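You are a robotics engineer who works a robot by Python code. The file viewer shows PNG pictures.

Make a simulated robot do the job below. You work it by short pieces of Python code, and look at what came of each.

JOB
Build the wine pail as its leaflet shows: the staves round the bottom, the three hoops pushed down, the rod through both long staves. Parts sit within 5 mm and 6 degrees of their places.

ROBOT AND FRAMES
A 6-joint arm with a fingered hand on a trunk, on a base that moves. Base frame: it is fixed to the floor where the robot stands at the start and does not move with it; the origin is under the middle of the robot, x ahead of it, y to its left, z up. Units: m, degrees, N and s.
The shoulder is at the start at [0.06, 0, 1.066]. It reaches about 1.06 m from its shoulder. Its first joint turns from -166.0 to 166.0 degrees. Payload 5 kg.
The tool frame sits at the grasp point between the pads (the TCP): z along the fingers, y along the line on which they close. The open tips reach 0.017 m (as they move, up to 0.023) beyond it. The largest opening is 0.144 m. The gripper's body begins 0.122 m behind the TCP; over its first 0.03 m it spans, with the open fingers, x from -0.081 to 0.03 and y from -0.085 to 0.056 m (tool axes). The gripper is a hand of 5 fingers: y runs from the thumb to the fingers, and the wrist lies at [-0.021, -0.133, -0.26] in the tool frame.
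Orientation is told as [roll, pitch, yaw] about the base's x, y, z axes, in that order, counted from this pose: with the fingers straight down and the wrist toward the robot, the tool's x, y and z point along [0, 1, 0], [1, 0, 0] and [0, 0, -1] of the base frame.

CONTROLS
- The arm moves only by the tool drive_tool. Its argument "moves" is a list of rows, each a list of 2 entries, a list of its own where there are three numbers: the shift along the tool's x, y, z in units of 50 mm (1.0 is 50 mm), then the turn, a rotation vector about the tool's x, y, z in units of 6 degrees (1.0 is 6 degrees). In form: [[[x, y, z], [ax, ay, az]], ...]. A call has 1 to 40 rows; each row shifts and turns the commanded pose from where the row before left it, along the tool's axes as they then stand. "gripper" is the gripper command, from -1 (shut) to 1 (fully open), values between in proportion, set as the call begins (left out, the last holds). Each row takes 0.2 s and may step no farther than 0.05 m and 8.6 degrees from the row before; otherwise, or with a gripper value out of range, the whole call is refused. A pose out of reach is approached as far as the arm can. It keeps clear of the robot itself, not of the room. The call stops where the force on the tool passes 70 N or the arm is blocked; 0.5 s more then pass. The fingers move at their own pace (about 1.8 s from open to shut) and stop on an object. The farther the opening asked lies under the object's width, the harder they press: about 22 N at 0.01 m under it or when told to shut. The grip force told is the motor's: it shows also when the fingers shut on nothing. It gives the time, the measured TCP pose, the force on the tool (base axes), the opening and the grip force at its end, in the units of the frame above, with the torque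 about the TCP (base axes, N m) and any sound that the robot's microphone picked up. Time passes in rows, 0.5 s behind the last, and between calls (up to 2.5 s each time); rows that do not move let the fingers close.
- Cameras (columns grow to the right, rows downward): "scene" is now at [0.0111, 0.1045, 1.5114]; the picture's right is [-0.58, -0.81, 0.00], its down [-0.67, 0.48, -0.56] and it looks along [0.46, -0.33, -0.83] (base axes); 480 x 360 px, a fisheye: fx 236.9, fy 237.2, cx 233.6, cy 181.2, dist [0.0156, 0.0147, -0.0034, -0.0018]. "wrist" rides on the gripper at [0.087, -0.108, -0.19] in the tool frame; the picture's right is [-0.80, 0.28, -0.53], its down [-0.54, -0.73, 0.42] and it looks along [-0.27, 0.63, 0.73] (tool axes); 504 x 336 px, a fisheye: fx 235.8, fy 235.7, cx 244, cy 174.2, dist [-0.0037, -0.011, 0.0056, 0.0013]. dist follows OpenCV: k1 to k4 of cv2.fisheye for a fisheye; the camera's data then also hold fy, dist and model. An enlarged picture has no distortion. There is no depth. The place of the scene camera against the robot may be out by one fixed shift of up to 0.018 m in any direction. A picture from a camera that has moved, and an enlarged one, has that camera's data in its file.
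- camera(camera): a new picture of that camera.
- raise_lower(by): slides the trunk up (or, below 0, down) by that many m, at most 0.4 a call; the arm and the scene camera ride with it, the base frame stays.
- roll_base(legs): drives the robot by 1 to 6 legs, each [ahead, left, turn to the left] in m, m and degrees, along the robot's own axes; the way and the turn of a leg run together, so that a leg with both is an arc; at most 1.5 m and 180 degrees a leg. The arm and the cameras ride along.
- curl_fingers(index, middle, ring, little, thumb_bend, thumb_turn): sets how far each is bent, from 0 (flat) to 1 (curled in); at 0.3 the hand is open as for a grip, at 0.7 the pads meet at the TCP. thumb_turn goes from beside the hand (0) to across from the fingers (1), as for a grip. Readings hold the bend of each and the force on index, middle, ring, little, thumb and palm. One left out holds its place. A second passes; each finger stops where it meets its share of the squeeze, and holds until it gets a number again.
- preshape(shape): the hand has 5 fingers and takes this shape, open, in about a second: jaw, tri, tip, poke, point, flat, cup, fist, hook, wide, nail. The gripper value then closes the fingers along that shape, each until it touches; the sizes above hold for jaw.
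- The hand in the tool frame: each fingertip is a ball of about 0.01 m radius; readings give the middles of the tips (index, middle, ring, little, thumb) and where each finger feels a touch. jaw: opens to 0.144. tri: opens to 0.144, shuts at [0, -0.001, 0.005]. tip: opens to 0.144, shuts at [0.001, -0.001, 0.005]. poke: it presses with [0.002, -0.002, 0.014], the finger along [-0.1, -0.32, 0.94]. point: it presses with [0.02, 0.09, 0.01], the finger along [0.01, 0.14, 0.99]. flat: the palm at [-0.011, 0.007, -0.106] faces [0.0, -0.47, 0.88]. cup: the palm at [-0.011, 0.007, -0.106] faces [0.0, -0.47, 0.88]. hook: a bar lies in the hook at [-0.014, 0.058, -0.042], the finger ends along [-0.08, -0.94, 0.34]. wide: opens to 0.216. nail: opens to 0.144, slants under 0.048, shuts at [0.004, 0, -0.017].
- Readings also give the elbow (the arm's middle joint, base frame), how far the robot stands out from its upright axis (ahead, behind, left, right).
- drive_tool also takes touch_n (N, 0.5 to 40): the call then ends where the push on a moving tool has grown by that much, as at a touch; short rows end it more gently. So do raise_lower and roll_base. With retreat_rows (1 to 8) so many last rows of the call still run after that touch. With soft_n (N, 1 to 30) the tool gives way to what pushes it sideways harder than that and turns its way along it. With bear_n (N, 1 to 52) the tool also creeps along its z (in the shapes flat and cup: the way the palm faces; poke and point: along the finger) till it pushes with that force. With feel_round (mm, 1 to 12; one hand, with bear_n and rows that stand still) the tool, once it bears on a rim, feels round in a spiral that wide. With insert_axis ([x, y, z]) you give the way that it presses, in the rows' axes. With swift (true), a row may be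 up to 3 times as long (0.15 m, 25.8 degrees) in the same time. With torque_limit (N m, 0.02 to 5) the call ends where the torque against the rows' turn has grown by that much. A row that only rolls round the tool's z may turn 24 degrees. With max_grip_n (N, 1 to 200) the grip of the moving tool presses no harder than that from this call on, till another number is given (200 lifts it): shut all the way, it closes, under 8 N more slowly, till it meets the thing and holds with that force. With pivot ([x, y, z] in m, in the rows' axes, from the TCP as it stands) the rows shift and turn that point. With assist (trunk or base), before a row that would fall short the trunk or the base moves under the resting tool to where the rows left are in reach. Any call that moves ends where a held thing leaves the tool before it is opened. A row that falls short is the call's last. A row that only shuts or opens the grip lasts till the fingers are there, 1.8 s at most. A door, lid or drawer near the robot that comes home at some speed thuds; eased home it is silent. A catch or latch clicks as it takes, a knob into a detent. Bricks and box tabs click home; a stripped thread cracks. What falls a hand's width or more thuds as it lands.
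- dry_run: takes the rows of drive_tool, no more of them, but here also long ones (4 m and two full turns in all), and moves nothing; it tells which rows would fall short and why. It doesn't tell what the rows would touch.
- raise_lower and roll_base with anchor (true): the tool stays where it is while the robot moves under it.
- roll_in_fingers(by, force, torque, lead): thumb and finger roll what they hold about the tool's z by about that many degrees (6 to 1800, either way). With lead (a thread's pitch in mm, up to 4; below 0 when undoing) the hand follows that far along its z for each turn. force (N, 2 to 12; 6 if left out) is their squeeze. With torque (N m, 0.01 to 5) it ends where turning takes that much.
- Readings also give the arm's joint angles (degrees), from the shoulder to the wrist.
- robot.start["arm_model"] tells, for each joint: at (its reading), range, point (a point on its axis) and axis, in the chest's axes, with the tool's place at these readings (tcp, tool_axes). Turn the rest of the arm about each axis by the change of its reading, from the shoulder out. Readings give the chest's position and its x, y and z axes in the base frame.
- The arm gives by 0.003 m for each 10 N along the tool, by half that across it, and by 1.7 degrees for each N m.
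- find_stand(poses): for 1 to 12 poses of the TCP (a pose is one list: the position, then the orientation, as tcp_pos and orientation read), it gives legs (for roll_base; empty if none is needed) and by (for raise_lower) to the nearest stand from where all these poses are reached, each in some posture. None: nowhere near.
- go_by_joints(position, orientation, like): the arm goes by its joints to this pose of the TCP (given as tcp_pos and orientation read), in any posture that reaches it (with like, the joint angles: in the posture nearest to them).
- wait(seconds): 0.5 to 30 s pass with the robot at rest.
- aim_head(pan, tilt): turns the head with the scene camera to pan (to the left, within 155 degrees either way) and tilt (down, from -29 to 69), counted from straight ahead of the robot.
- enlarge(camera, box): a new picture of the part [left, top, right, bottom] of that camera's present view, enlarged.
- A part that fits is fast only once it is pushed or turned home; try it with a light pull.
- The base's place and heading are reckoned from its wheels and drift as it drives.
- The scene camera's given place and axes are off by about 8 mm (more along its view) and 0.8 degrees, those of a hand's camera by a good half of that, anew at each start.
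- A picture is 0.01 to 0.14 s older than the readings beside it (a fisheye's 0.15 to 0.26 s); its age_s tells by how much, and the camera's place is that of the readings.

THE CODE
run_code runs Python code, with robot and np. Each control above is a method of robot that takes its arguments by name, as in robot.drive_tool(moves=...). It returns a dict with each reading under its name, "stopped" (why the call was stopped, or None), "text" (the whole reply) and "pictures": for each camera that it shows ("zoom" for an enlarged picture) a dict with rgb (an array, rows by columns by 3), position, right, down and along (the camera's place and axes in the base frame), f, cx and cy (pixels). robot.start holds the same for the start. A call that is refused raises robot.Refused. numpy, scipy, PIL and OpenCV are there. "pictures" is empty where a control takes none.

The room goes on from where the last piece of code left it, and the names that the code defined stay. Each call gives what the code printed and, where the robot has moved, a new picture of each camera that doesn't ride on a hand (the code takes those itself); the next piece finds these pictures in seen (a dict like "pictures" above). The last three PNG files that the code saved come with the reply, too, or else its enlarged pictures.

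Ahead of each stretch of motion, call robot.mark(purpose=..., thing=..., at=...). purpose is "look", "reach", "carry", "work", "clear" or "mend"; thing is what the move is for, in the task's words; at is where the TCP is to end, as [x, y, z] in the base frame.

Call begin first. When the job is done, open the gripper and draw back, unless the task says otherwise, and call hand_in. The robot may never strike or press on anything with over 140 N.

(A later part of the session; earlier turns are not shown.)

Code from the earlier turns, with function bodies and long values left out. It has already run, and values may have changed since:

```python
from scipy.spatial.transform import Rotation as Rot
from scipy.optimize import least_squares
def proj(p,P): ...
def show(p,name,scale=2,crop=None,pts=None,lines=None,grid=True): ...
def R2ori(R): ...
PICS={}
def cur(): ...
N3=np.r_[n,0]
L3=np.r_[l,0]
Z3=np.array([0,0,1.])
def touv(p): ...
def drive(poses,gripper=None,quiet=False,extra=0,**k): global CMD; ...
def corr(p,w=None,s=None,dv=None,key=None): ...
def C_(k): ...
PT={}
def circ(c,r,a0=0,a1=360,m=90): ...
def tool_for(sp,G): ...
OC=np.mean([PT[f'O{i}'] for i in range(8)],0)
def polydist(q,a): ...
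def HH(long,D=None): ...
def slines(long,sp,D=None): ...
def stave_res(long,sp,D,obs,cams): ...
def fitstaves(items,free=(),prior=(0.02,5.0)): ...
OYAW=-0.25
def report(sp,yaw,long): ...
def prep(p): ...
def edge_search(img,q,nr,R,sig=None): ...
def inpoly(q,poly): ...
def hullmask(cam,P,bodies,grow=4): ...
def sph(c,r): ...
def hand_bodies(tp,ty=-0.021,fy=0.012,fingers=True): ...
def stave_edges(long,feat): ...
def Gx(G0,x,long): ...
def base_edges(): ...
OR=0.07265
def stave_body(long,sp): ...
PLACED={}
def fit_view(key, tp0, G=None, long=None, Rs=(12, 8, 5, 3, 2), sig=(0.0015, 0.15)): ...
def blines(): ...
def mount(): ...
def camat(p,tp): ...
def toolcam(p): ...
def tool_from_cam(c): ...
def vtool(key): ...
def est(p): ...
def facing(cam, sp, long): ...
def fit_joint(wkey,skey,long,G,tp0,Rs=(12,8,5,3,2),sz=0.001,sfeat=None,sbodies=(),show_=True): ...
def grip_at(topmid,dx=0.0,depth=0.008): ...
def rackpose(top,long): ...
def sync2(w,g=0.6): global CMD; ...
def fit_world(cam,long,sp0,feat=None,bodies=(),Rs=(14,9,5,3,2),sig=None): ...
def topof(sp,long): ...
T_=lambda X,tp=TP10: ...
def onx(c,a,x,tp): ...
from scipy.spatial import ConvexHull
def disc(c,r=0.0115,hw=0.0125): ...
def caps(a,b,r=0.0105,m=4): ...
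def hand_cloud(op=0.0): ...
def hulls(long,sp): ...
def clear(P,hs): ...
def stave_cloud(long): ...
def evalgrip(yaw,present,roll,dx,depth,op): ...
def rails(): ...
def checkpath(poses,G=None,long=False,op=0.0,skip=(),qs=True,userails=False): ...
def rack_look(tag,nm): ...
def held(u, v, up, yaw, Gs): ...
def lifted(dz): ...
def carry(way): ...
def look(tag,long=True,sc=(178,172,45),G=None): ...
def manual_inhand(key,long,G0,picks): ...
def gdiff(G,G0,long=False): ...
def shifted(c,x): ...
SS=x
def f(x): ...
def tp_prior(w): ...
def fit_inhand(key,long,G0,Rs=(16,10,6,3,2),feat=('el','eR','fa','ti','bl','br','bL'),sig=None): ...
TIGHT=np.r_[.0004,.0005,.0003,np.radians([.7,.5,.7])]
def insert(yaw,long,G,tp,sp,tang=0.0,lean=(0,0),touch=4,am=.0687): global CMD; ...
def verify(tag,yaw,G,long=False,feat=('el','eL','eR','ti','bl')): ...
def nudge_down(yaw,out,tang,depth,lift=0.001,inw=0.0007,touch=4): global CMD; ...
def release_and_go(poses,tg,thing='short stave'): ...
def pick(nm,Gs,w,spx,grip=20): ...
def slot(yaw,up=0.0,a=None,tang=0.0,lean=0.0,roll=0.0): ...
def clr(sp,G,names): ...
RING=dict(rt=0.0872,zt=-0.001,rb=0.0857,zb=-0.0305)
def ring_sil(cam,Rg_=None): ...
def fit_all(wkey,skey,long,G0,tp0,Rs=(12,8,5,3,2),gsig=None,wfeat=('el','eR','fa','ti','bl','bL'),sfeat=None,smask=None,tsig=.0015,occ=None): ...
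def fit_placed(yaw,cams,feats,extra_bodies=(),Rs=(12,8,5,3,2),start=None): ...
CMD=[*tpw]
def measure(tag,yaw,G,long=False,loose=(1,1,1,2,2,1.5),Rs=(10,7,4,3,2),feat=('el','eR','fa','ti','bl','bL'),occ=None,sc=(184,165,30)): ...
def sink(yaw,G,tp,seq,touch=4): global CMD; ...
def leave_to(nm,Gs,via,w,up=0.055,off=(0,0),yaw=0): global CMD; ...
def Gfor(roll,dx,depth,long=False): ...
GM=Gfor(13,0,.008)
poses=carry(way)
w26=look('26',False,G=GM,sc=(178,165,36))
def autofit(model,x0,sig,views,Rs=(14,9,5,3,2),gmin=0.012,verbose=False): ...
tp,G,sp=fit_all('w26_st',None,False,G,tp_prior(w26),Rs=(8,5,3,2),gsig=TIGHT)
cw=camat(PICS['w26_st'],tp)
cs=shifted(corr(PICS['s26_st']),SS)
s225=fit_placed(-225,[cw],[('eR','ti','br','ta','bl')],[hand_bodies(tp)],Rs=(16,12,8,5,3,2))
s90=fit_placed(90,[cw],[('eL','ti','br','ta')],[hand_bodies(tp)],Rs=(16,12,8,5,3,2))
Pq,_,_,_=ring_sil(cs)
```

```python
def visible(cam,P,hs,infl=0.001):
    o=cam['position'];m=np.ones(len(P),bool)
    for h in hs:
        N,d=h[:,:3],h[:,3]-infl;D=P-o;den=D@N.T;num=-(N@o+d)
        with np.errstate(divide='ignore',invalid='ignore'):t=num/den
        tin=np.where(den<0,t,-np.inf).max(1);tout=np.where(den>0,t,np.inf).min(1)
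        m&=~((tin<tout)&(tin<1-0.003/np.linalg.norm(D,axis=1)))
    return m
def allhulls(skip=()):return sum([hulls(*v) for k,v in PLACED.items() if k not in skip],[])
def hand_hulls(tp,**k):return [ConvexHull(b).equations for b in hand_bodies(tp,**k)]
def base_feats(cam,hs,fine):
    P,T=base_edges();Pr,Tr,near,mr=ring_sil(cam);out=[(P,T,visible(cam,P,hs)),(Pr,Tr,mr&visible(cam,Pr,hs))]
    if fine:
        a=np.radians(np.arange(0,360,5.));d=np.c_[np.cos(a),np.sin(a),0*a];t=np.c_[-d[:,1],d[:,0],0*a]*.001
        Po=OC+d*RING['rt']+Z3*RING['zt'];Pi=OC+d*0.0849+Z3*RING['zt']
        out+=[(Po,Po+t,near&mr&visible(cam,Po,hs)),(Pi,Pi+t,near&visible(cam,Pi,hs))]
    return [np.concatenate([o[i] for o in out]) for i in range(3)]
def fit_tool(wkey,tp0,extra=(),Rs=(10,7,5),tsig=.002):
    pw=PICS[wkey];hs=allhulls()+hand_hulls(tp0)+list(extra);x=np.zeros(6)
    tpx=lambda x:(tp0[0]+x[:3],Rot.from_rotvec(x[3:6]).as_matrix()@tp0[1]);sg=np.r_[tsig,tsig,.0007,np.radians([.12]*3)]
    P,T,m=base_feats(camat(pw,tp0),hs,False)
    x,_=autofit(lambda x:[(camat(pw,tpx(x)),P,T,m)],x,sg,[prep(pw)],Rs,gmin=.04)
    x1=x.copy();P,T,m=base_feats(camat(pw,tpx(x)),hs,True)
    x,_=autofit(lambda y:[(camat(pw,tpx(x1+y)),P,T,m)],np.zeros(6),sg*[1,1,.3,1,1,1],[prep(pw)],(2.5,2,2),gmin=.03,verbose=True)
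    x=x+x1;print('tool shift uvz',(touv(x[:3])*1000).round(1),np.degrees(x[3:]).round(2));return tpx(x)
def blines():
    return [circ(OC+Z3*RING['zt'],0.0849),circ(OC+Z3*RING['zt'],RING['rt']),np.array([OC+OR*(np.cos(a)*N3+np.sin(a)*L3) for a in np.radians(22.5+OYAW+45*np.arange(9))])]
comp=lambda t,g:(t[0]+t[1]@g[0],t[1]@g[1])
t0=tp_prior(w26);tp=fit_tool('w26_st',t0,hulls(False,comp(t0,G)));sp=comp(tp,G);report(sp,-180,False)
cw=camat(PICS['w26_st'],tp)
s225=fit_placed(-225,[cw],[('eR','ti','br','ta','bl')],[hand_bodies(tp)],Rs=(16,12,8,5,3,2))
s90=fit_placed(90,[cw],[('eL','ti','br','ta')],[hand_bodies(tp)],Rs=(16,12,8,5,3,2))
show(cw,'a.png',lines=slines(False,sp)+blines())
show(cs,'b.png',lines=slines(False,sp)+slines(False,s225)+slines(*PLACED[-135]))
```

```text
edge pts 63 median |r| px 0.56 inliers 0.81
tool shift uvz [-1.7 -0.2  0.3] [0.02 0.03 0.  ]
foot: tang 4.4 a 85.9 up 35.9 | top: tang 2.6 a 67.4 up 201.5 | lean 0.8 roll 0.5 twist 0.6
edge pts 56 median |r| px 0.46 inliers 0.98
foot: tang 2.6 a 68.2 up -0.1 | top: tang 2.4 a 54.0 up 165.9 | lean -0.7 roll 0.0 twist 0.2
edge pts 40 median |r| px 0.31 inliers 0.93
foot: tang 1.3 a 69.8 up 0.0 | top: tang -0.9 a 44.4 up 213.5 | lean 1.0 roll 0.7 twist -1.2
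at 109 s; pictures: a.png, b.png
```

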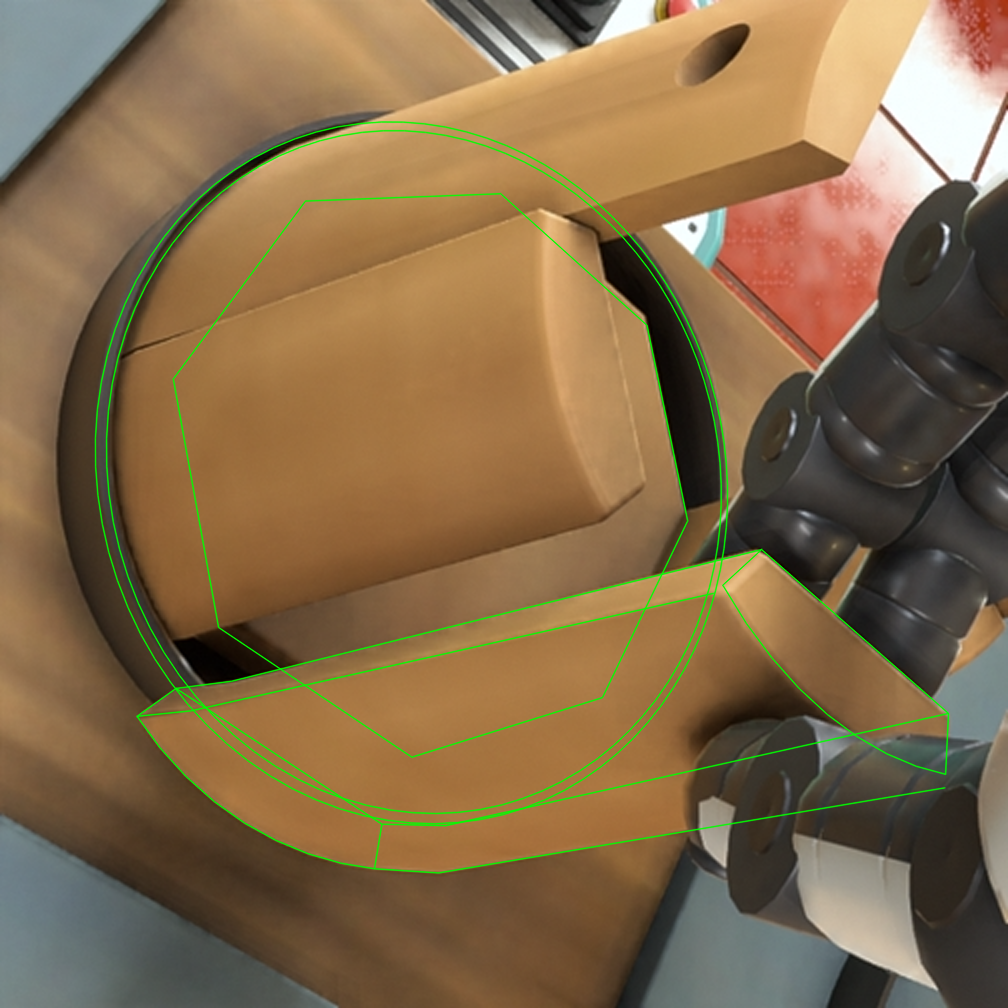

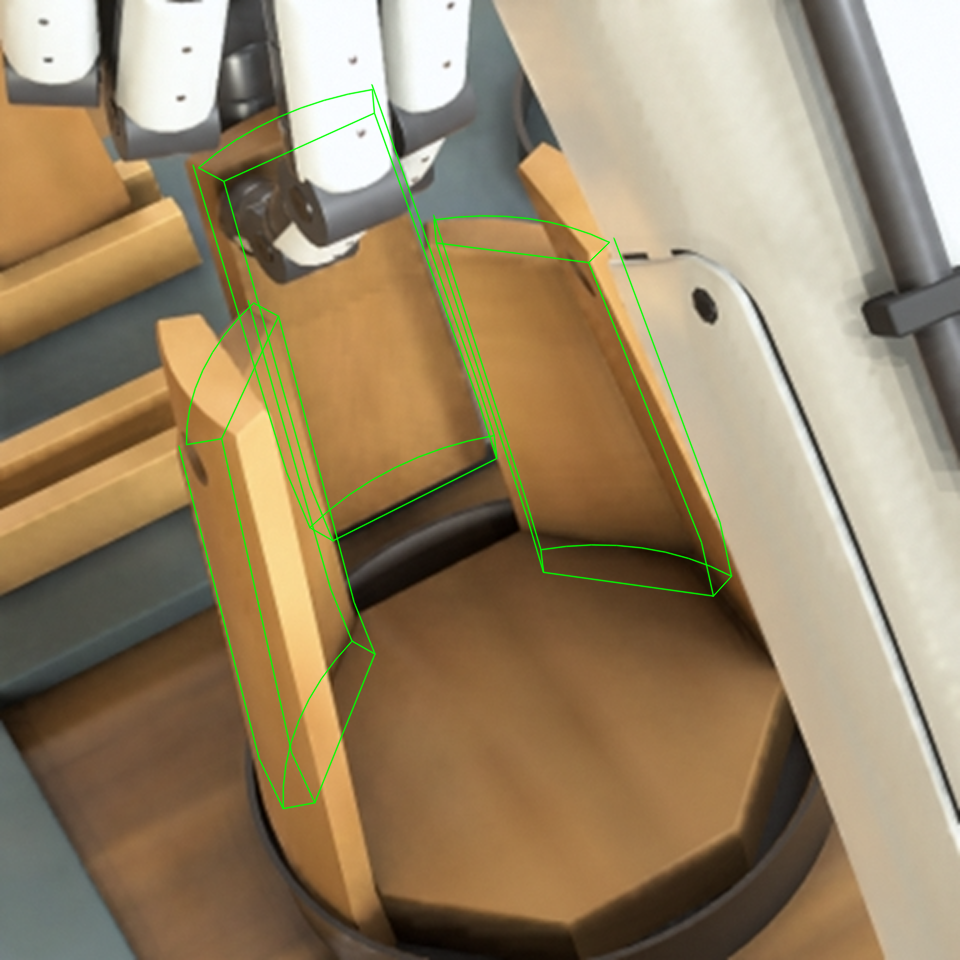

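```python
import inspect
e26=est(w26)
for du,dv in [(0.0,0.0),(0.002,0.0015)]:
    tp0=(tp[0]+N3*du+L3*dv,tp[1])
    print('tp0',touv(tp0[0]),'est',touv(e26[0]))
tpn,Gn,spn=fit_all('w26_st',None,False,G,(tp[0]+N3*.0025+L3*.0015,tp[1]),Rs=(4,3,2),gsig=TIGHT*np.array([1,1,1,1,1,1]))
print(touv(tpn[0]));report(spn,-180,False)
show(shifted(corr(PICS['s26_st']),SS),'b.png',lines=slines(False,spn))
show(PICS['w26_st'],'c.png')
```

```text
tp0 [ 0.727  -0.247   1.0214] est [ 0.7295 -0.247   1.0213]
tp0 [ 0.729  -0.2455  1.0214] est [ 0.7295 -0.247   1.0213]
edge pts 121 median |r| px 0.22 inliers 0.97
used [9, 29, 83] shift uvz [-0.4  0.3  0. ] deg [0.01 0.   0.  ] bias [ 0. -0.  0. -0.]
[ 0.729  -0.2453  1.0214]
foot: tang 2.5 a 87.9 up 35.9 | top: tang 0.9 a 69.4 up 201.5 | lean 0.8 roll 0.5 twist 0.6
at 109 s; pictures: a.png, b.png, c.png
```

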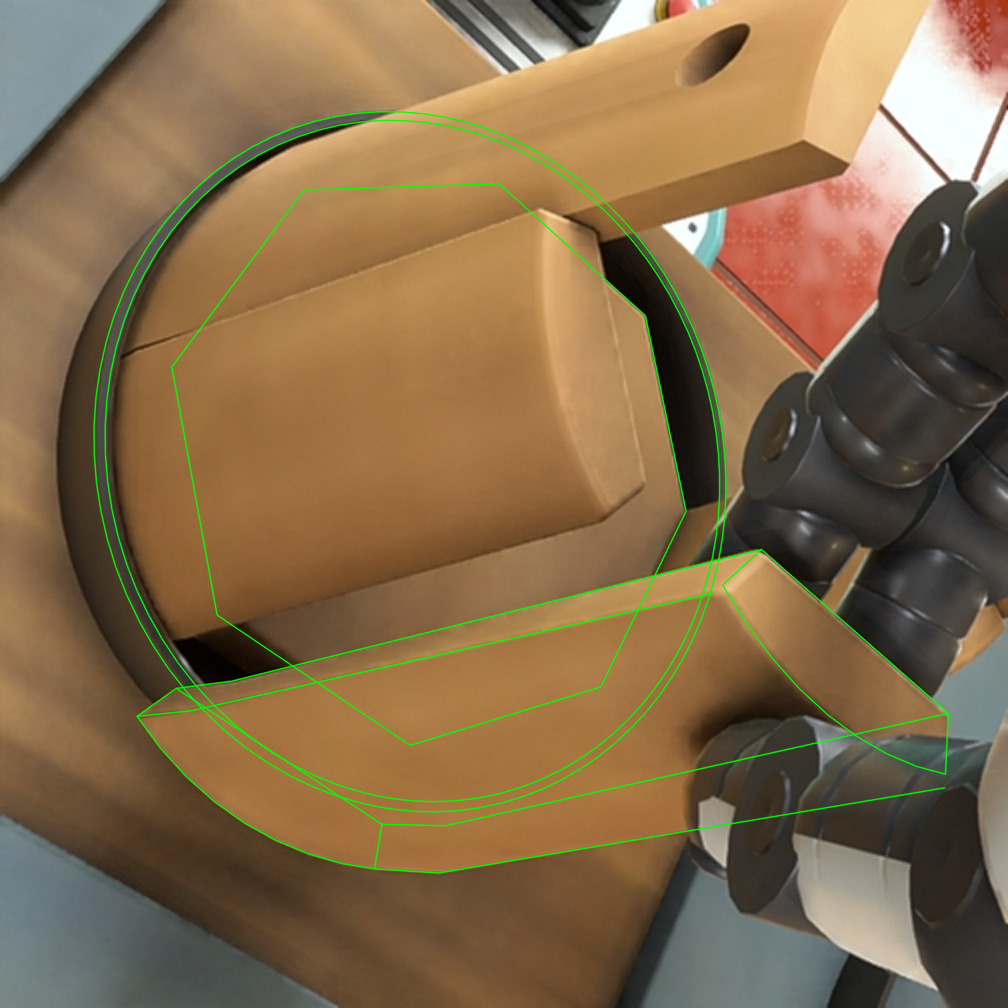

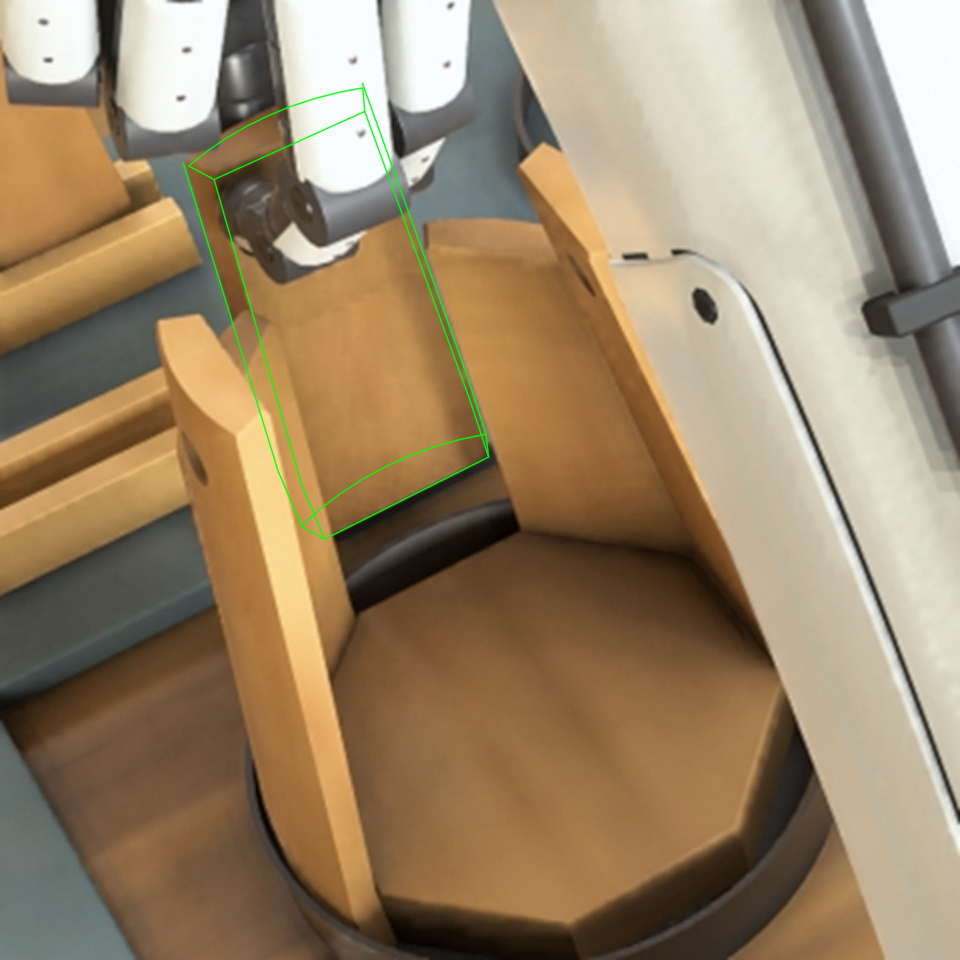

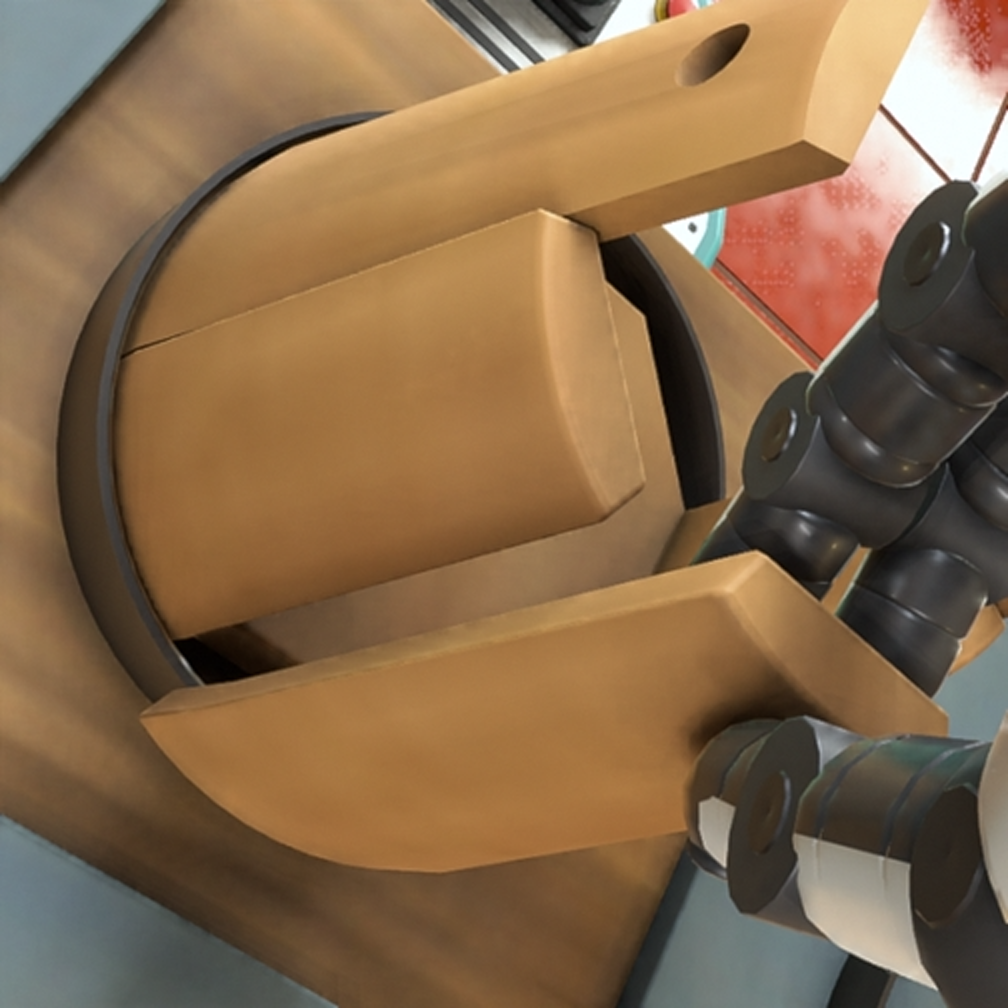

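```python
tp,G,sp=tpn,Gn,spn
for k,(lg,s_) in PLACED.items():
    print(k,end=' ');report(s_,k,lg)
cw=camat(PICS['w26_st'],tp);cs=shifted(corr(PICS['s26_st']),SS)
L=sum([slines(*v) for k,v in PLACED.items() if k in(-225,90)],[])
show(cw,'a.png',lines=L)
L=sum([slines(*v) for k,v in PLACED.items()],[])
show(cs,'b.png',lines=L)
for up,a in [(.034,.078),(.033,.070),(.0265,.069),(.02,.069),(.012,.069),(.005,.0685),(0,.0683)]:
    for tg_ in (0,0.001):
        print(up,a,tg_,clr(slot(-180,up=up,a=a,tang=tg_,lean=0.5),G,[-135,-225]))
```

```text
-90 foot: tang 0.3 a 68.0 up -0.0 | top: tang 0.3 a 44.3 up 213.7 | lean 0.5 roll -0.0 twist -0.0
90 foot: tang 0.2 a 69.6 up 0.0 | top: tang 0.3 a 40.8 up 213.1 | lean 1.9 roll -0.0 twist -0.2
-135 foot: tang 1.0 a 67.6 up -0.0 | top: tang 1.0 a 51.4 up 165.8 | lean 0.0 roll 0.0 twist 0.0
-225 foot: tang -0.5 a 68.4 up -0.0 | top: tang -1.1 a 51.6 up 165.7 | lean 0.2 roll 0.2 twist 0.0
0.034 0.078 0 {'idx': 8.6, 'mid': 13.7, 'ring': 65.1, 'held': 2.9}
0.034 0.078 0.001 {'idx': 8.6, 'mid': 13.7, 'ring': 65.1, 'held': 2.1}
0.033 0.07 0 {'idx': 7.6, 'mid': 12.7, 'ring': 64.1, 'held': -0.1}
0.033 0.07 0.001 {'idx': 7.6, 'mid': 12.7, 'ring': 64.1, 'held': -1.0}
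0.0265 0.069 0 {'idx': 7.5, 'mid': 6.2, 'ring': 57.6, 'held': -0.5}
0.0265 0.069 0.001 {'idx': 7.3, 'mid': 6.2, 'ring': 57.6, 'held': -1.4}
0.02 0.069 0 {'idx': 5.6, 'mid': 4.1, 'ring': 51.1, 'held': -0.5}
0.02 0.069 0.001 {'idx': 4.9, 'mid': 4.4, 'ring': 51.1, 'held': -1.4}
0.012 0.069 0 {'idx': 4.6, 'mid': -1.0, 'ring': 43.1, 'held': -0.6}
0.012 0.069 0.001 {'idx': 3.9, 'mid': -0.3, 'ring': 43.1, 'held': -1.5}
0.005 0.0685 0 {'idx': 4.1, 'mid': -1.0, 'ring': 36.1, 'held': -0.5}
0.005 0.0685 0.001 {'idx': 3.4, 'mid': -0.3, 'ring': 36.1, 'held': -0.9}
0 0.0683 0 {'idx': 2.6, 'mid': -0.3, 'ring': 31.1, 'held': -0.8}
0 0.0683 0.001 {'idx': 1.8, 'mid': 0.4, 'ring': 31.1, 'held': -0.7}
at 109 s; pictures: a.png, b.png
```

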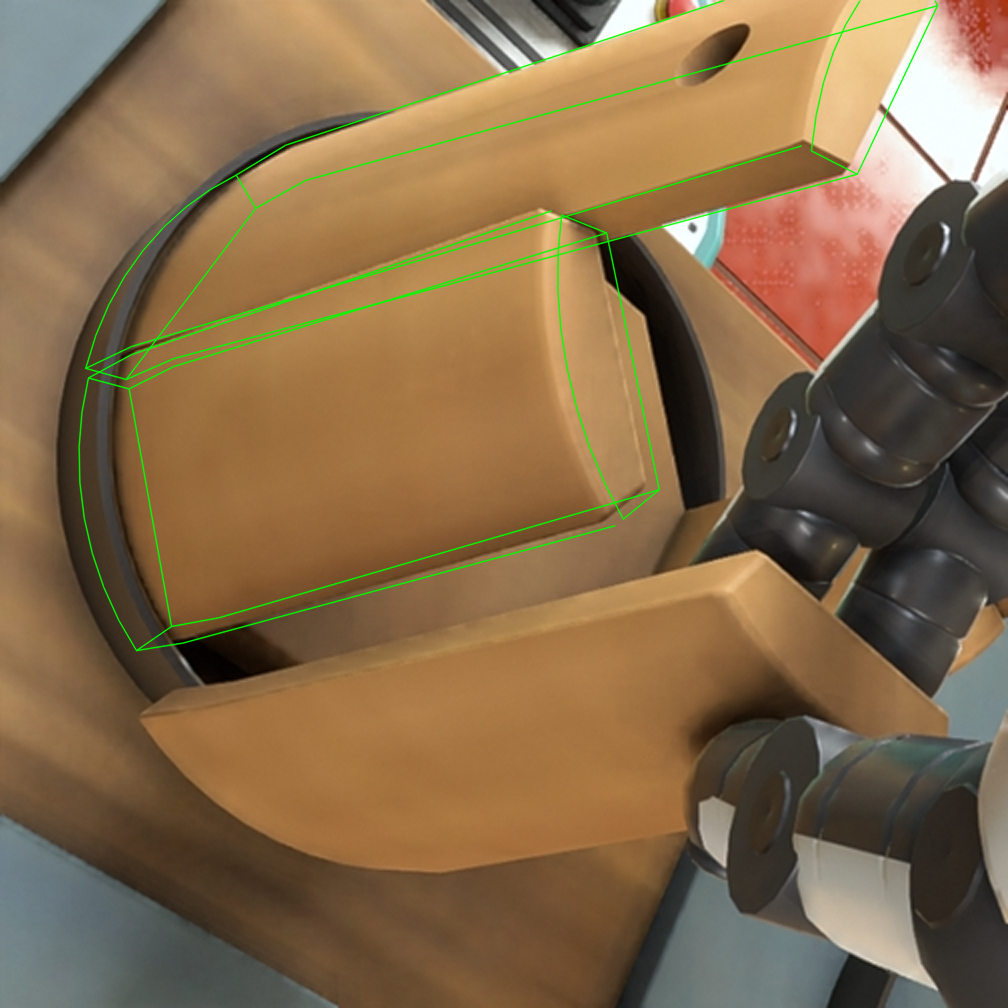

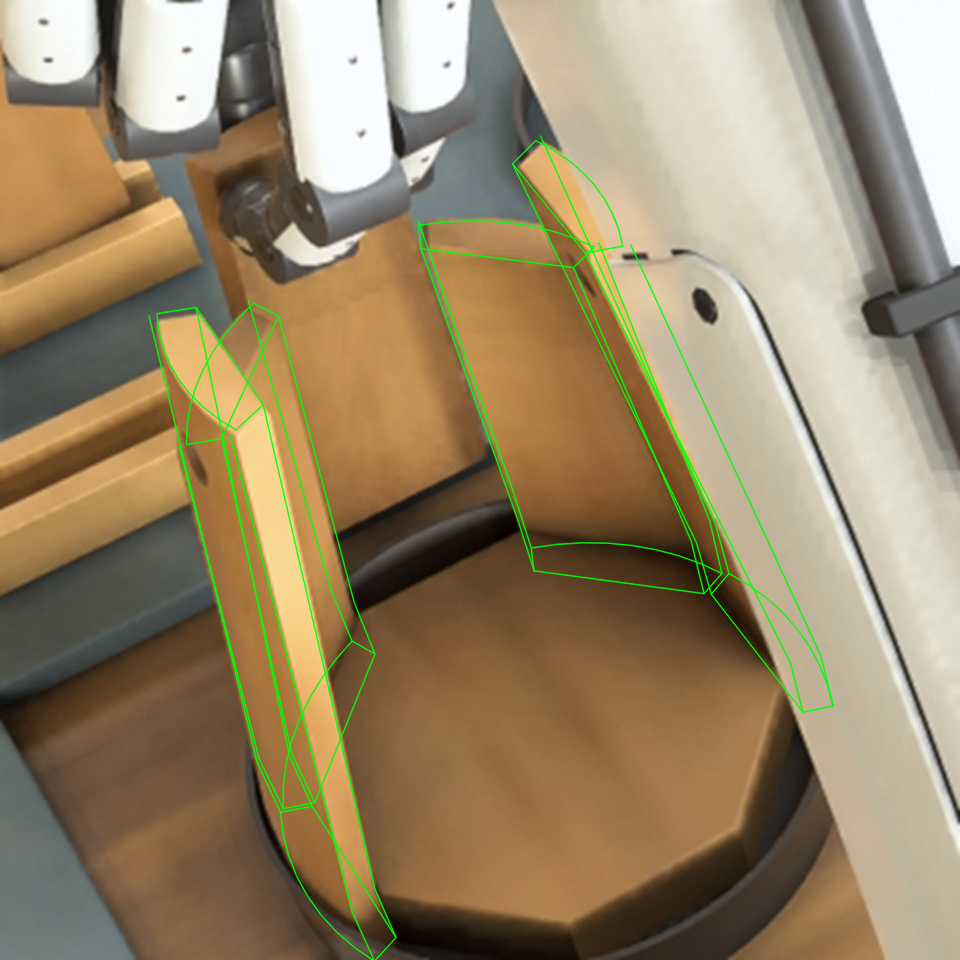

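```python
occw=hand_bodies(tp)+[stave_body(False,sp)]
s225=fit_placed(-225,[cw,cs],[('el','er','ti','ta','bl','br','eR','eL'),('el','er','ti')],[occw,occw+[stave_body(*PLACED[90])]],Rs=(10,7,5,3,2))
show(cw,'a.png',lines=slines(False,s225));show(cs,'b.png',lines=slines(False,s225)+blines())
```

```text
edge pts 119 median |r| px 0.32 inliers 0.87
foot: tang -0.0 a 68.0 up -0.5 | top: tang -0.4 a 53.5 up 165.4 | lean -0.6 roll 0.1 twist 0.4
at 109 s; pictures: a.png, b.png
```

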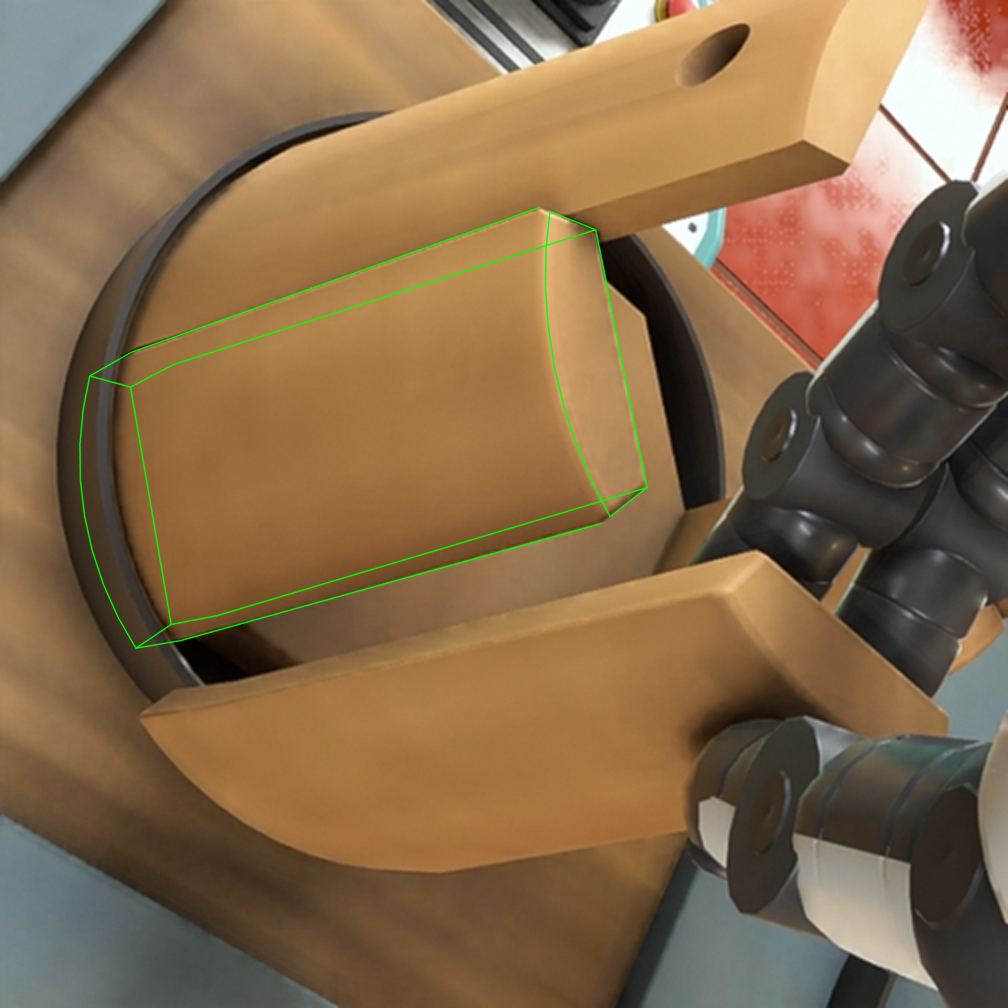

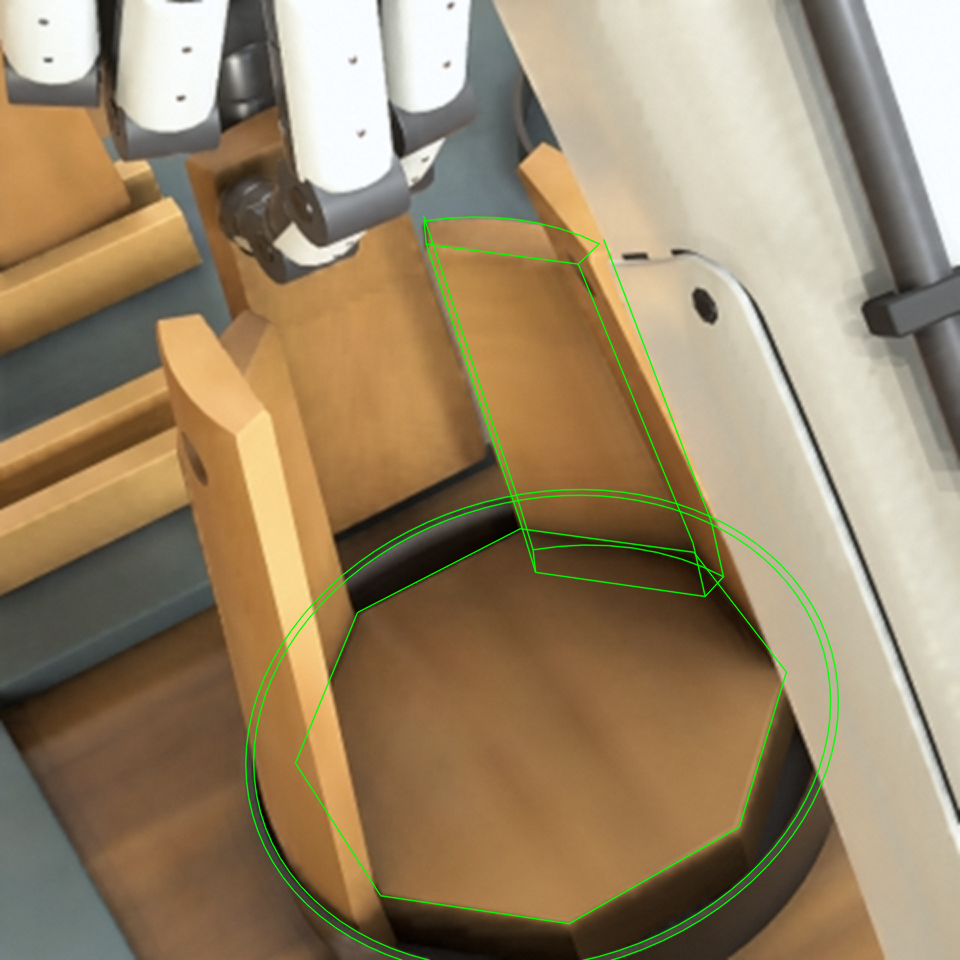

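```python
PLACED[-225]=(False,s225);PLACED[-135]=(False,slot(-135,tang=0.0006,a=0.068,lean=-0.4))
CMD=[tp[0].copy(),tp[1].copy()]
seq=[(.0355,.083,.0012,0.2,0.3),(.035,.077,.0004,0,-0.1),(.034,.072,.0003,0,-0.2),(.032,.0697,.0003,0,-0.2),(.029,.0693,.0003,0,-0.2),(.0265,.0693,.0003,0,-0.2)]
poses=[tool_for(slot(-180,up=u_,a=a_,tang=t_,roll=r_,lean=l_),G) for u_,a_,t_,r_,l_ in seq]
for (u_,a_,t_,r_,l_) in seq: print(clr(slot(-180,up=u_,a=a_,tang=t_,roll=r_,lean=l_),G,[-135,-225]))
robot.mark(purpose='carry',thing='short stave',at=list(map(float,tool_for(slot(-180),G)[0])))
r=drive(poses,extra=1,touch_n=5)
w27,G2,tp,sp=measure('27',-180,G,Rs=(6,4,3,2),sc=(178,165,40),occ=[-225])
```

```text
{'idx': 11.4, 'mid': 15.1, 'ring': 66.5, 'held': 5.5}
{'idx': 10.0, 'mid': 14.8, 'ring': 66.4, 'held': 3.9}
{'idx': 9.0, 'mid': 13.8, 'ring': 65.4, 'held': 2.0}
{'idx': 8.0, 'mid': 11.8, 'ring': 63.4, 'held': 1.1}
{'idx': 8.6, 'mid': 8.8, 'ring': 60.4, 'held': 0.9}
{'idx': 8.0, 'mid': 6.3, 'ring': 57.9, 'held': 0.9}
{'stopped': None, 'clock': 110.8, 'tcp_pos': [0.6514, -0.3769, 1.012], 'orientation': [-13.5, 6.0, 169.0], 'contact_force': [-0.8, 0.5, -1.9], 'wrist_torque': [0.02, 0.02, 0.01], 'gripper_width': 0.0096, 'finger_force': 19.9, 'joint angles': [5.7, 32.6, 0.0, 78.4, -37.2, 126.7, 123.1], 'chest position': [0.0952, -0.2415, 1.1161]}
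   touch : [[0.013, 0.0061, 0.0054], [-0.0123, 0.0053, 0.0052], None, None, [0.0014, -0.0089, 0.0037]]
   joints allow a turn about the tool's z of : [60.0, -140.0]
rows 7 uvz [ 0.7122 -0.2432  1.012 ] err mm [-0.6749  1.4565 -0.1858] deg [-0.004  -0.141  -0.0617]
edge pts 101 median |r| px 0.26 inliers 0.95
used [10, 33, 58] shift uvz [0.1 0.6 0.2] deg [ 0.03  0.01 -0.  ] bias [-0.04  0.    0.   -0.  ]
top shift [-0.0346  0.0103  0.014 ] foot shift [ 0.8598 -0.8284 -0.0725] rot [ 0.2893  0.3309 -0.2171]
foot: tang 0.2 a 70.3 up 26.4 | top: tang -0.6 a 53.7 up 192.2 | lean 0.2 roll 0.3 twist -0.2
tool - cmd [ 0.   0.9 -0.2]
at 111 s; pictures: scene, a.png, b.png, c.png
```

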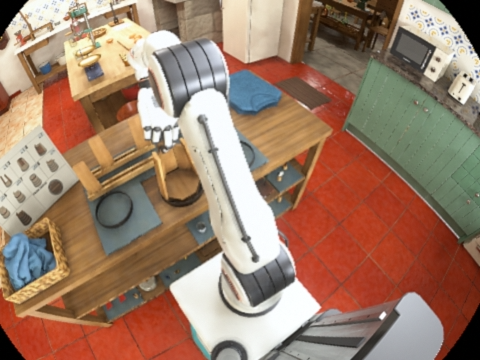

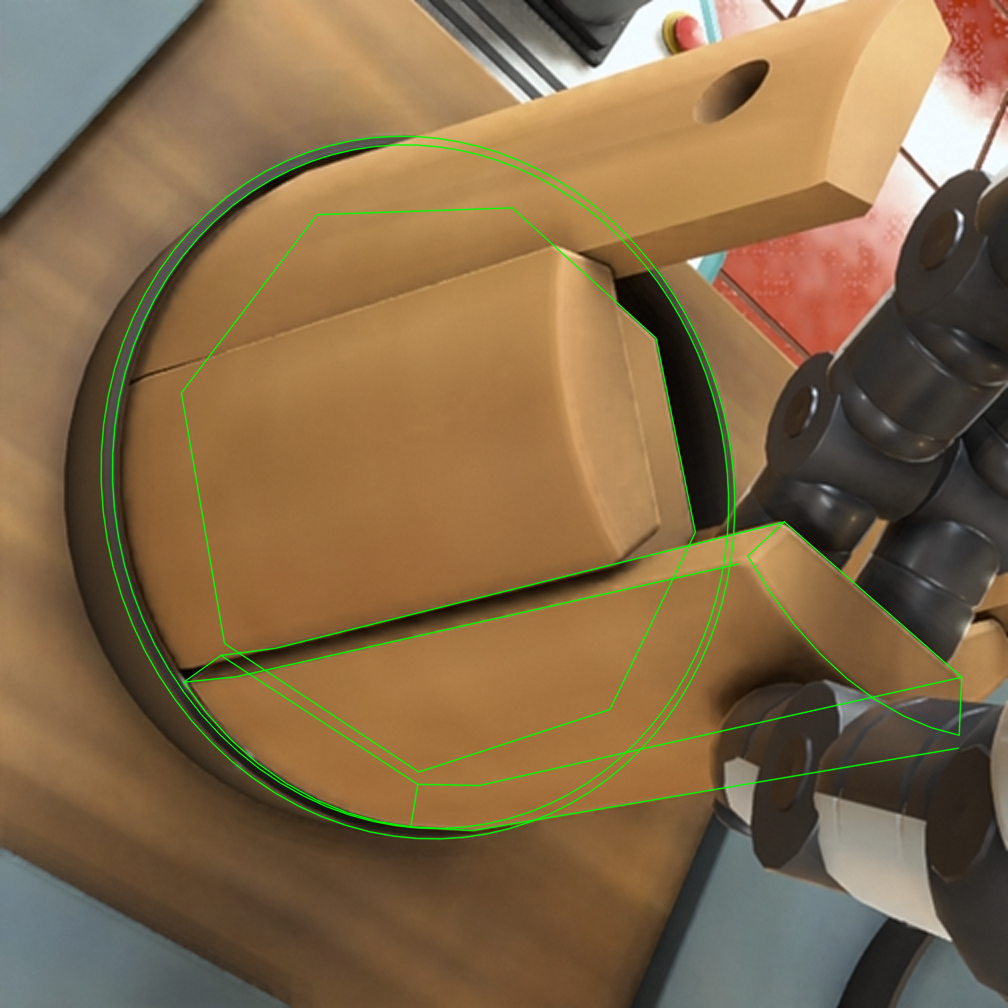

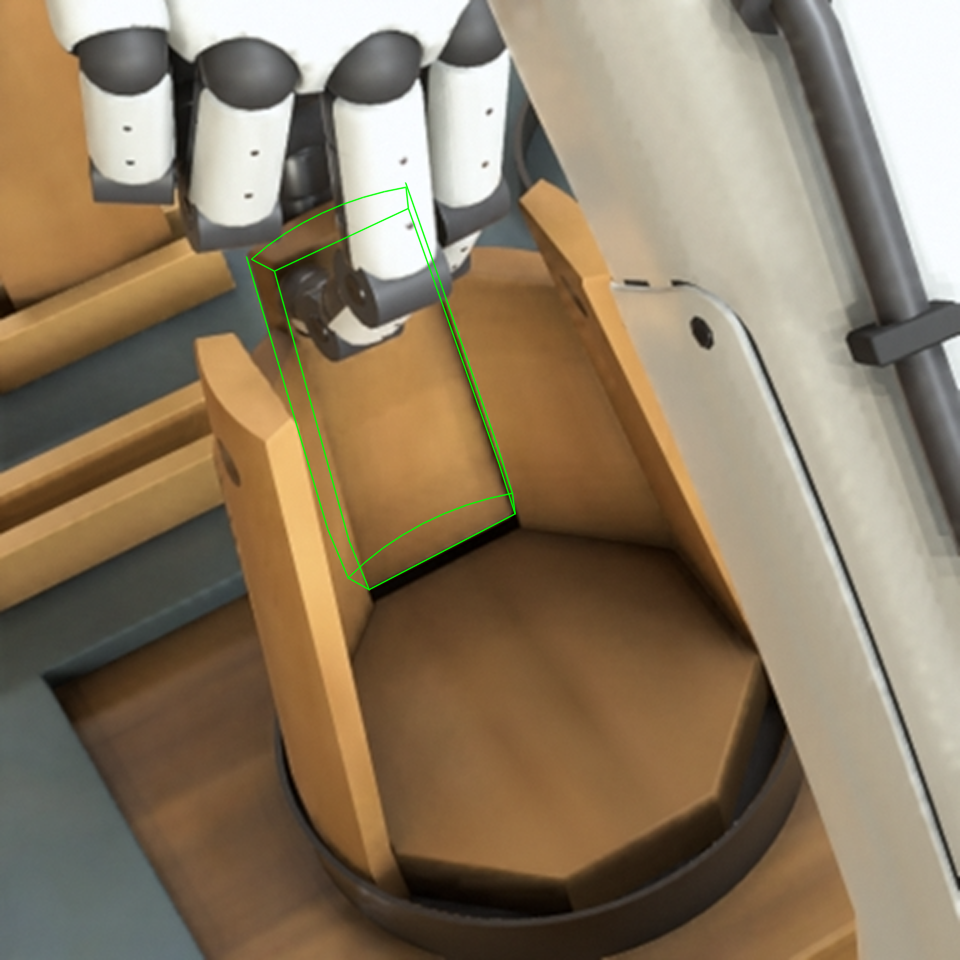

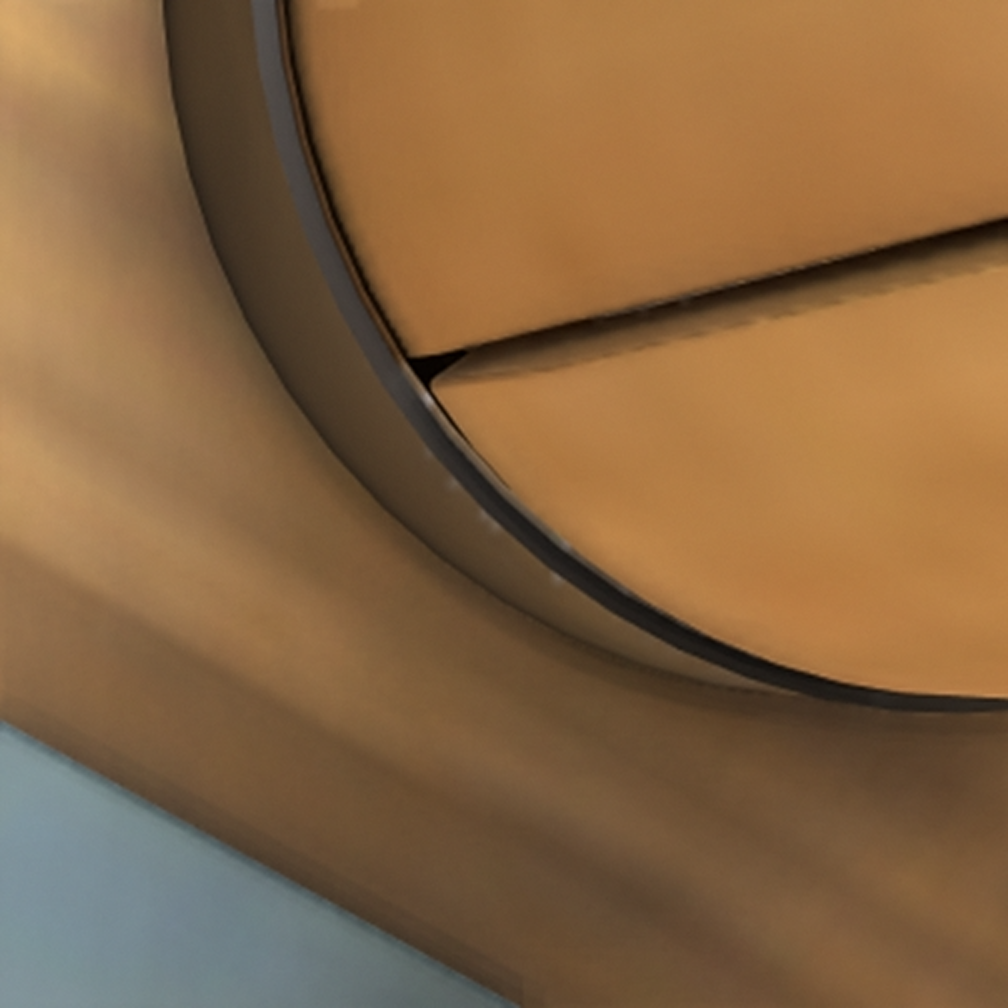

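```python
G=G2
r=sink(-180,G,tp,[(.0245,.0692,.0003,0.2,0.1),(.0215,.0689,.0003,0.2,0.1),(.018,.0689,.0003,0.2,0),(.013,.0688,.0003,0.2,0),(.008,.0686,.0003,0.2,0),(.003,.0684,.0003,0.1,0),(0,.0683,.0003,0.1,0),(-.0025,.0683,.0003,0.1,0)])
w28,G2,tp,sp=measure('28',-180,G,Rs=(6,4,3,2),sc=(178,165,40),occ=[-225],feat=('eL','ti','bl'))
```

```text
{'stopped': "stopped in row 8: the force on the tool changed by as much as was asked; the commanded pose now lies on the row's line, as far along as the tool got", 'clock': 113.2, 'tcp_pos': [0.6486, -0.3782, 0.984], 'orientation': [-13.5, 6.0, 169.0], 'contact_force': [0.0, 0.0, -0.2], 'wrist_torque': [0.0, 0.01, -0.01], 'gripper_width': 0.0097, 'finger_force': 20.3, 'joint angles': [5.8, 33.9, 0.0, 80.5, -34.2, 121.4, 125.7], 'chest position': [0.0951, -0.2415, 1.1161]}
   touch : [[0.0132, 0.0057, 0.005], [-0.0122, 0.006, 0.0054], None, None, [0.0011, -0.0094, 0.0043]]
   joints allow a turn about the tool's z of : [60.0, -140.0]
   stopped in row 8 : the force on the tool changed by as much as was asked; the commanded pose now lies on the row's line, as far along as the tool got
rows 8 uvz [ 0.7097 -0.245   0.984 ] err mm [0. 0. 0.] deg [0. 0. 0.]
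{'shape': 'tri', 'bend': [0.68, 0.69, 1.0, 1.0, 0.67, 1.0], 'finger forces': [9.9, 9.8, 0.0, 0.0, 19.4, 0.0], 'fingertips': [[0.012, 0.0129, 0.0045], [-0.0117, 0.0128, 0.0048], [-0.0349, -0.0062, -0.093], [-0.0521, -0.0073, -0.0995], [0.0003, -0.0172, 0.0049]], 'gripper_width': 0.0097, 'finger_force': 20.3}
edge pts 46 median |r| px 0.27 inliers 1.00
used [0, 34, 12] shift uvz [0.9 0.3 0.2] deg [ 0.01 -0.02 -0.  ] bias [-0.  0.  0. -0.]
top shift [-0.0049 -0.0855  0.0091] foot shift [0.1016 0.2108 0.0378] rot [-0.1024  0.0313  0.0563]
foot: tang 1.6 a 68.6 up -1.4 | top: tang 0.8 a 52.0 up 164.3 | lean 0.1 roll 0.3 twist -0.1
tool - cmd [1.7 0.  0.2]
at 113 s; pictures: scene, a.png, b.png, c.png
```

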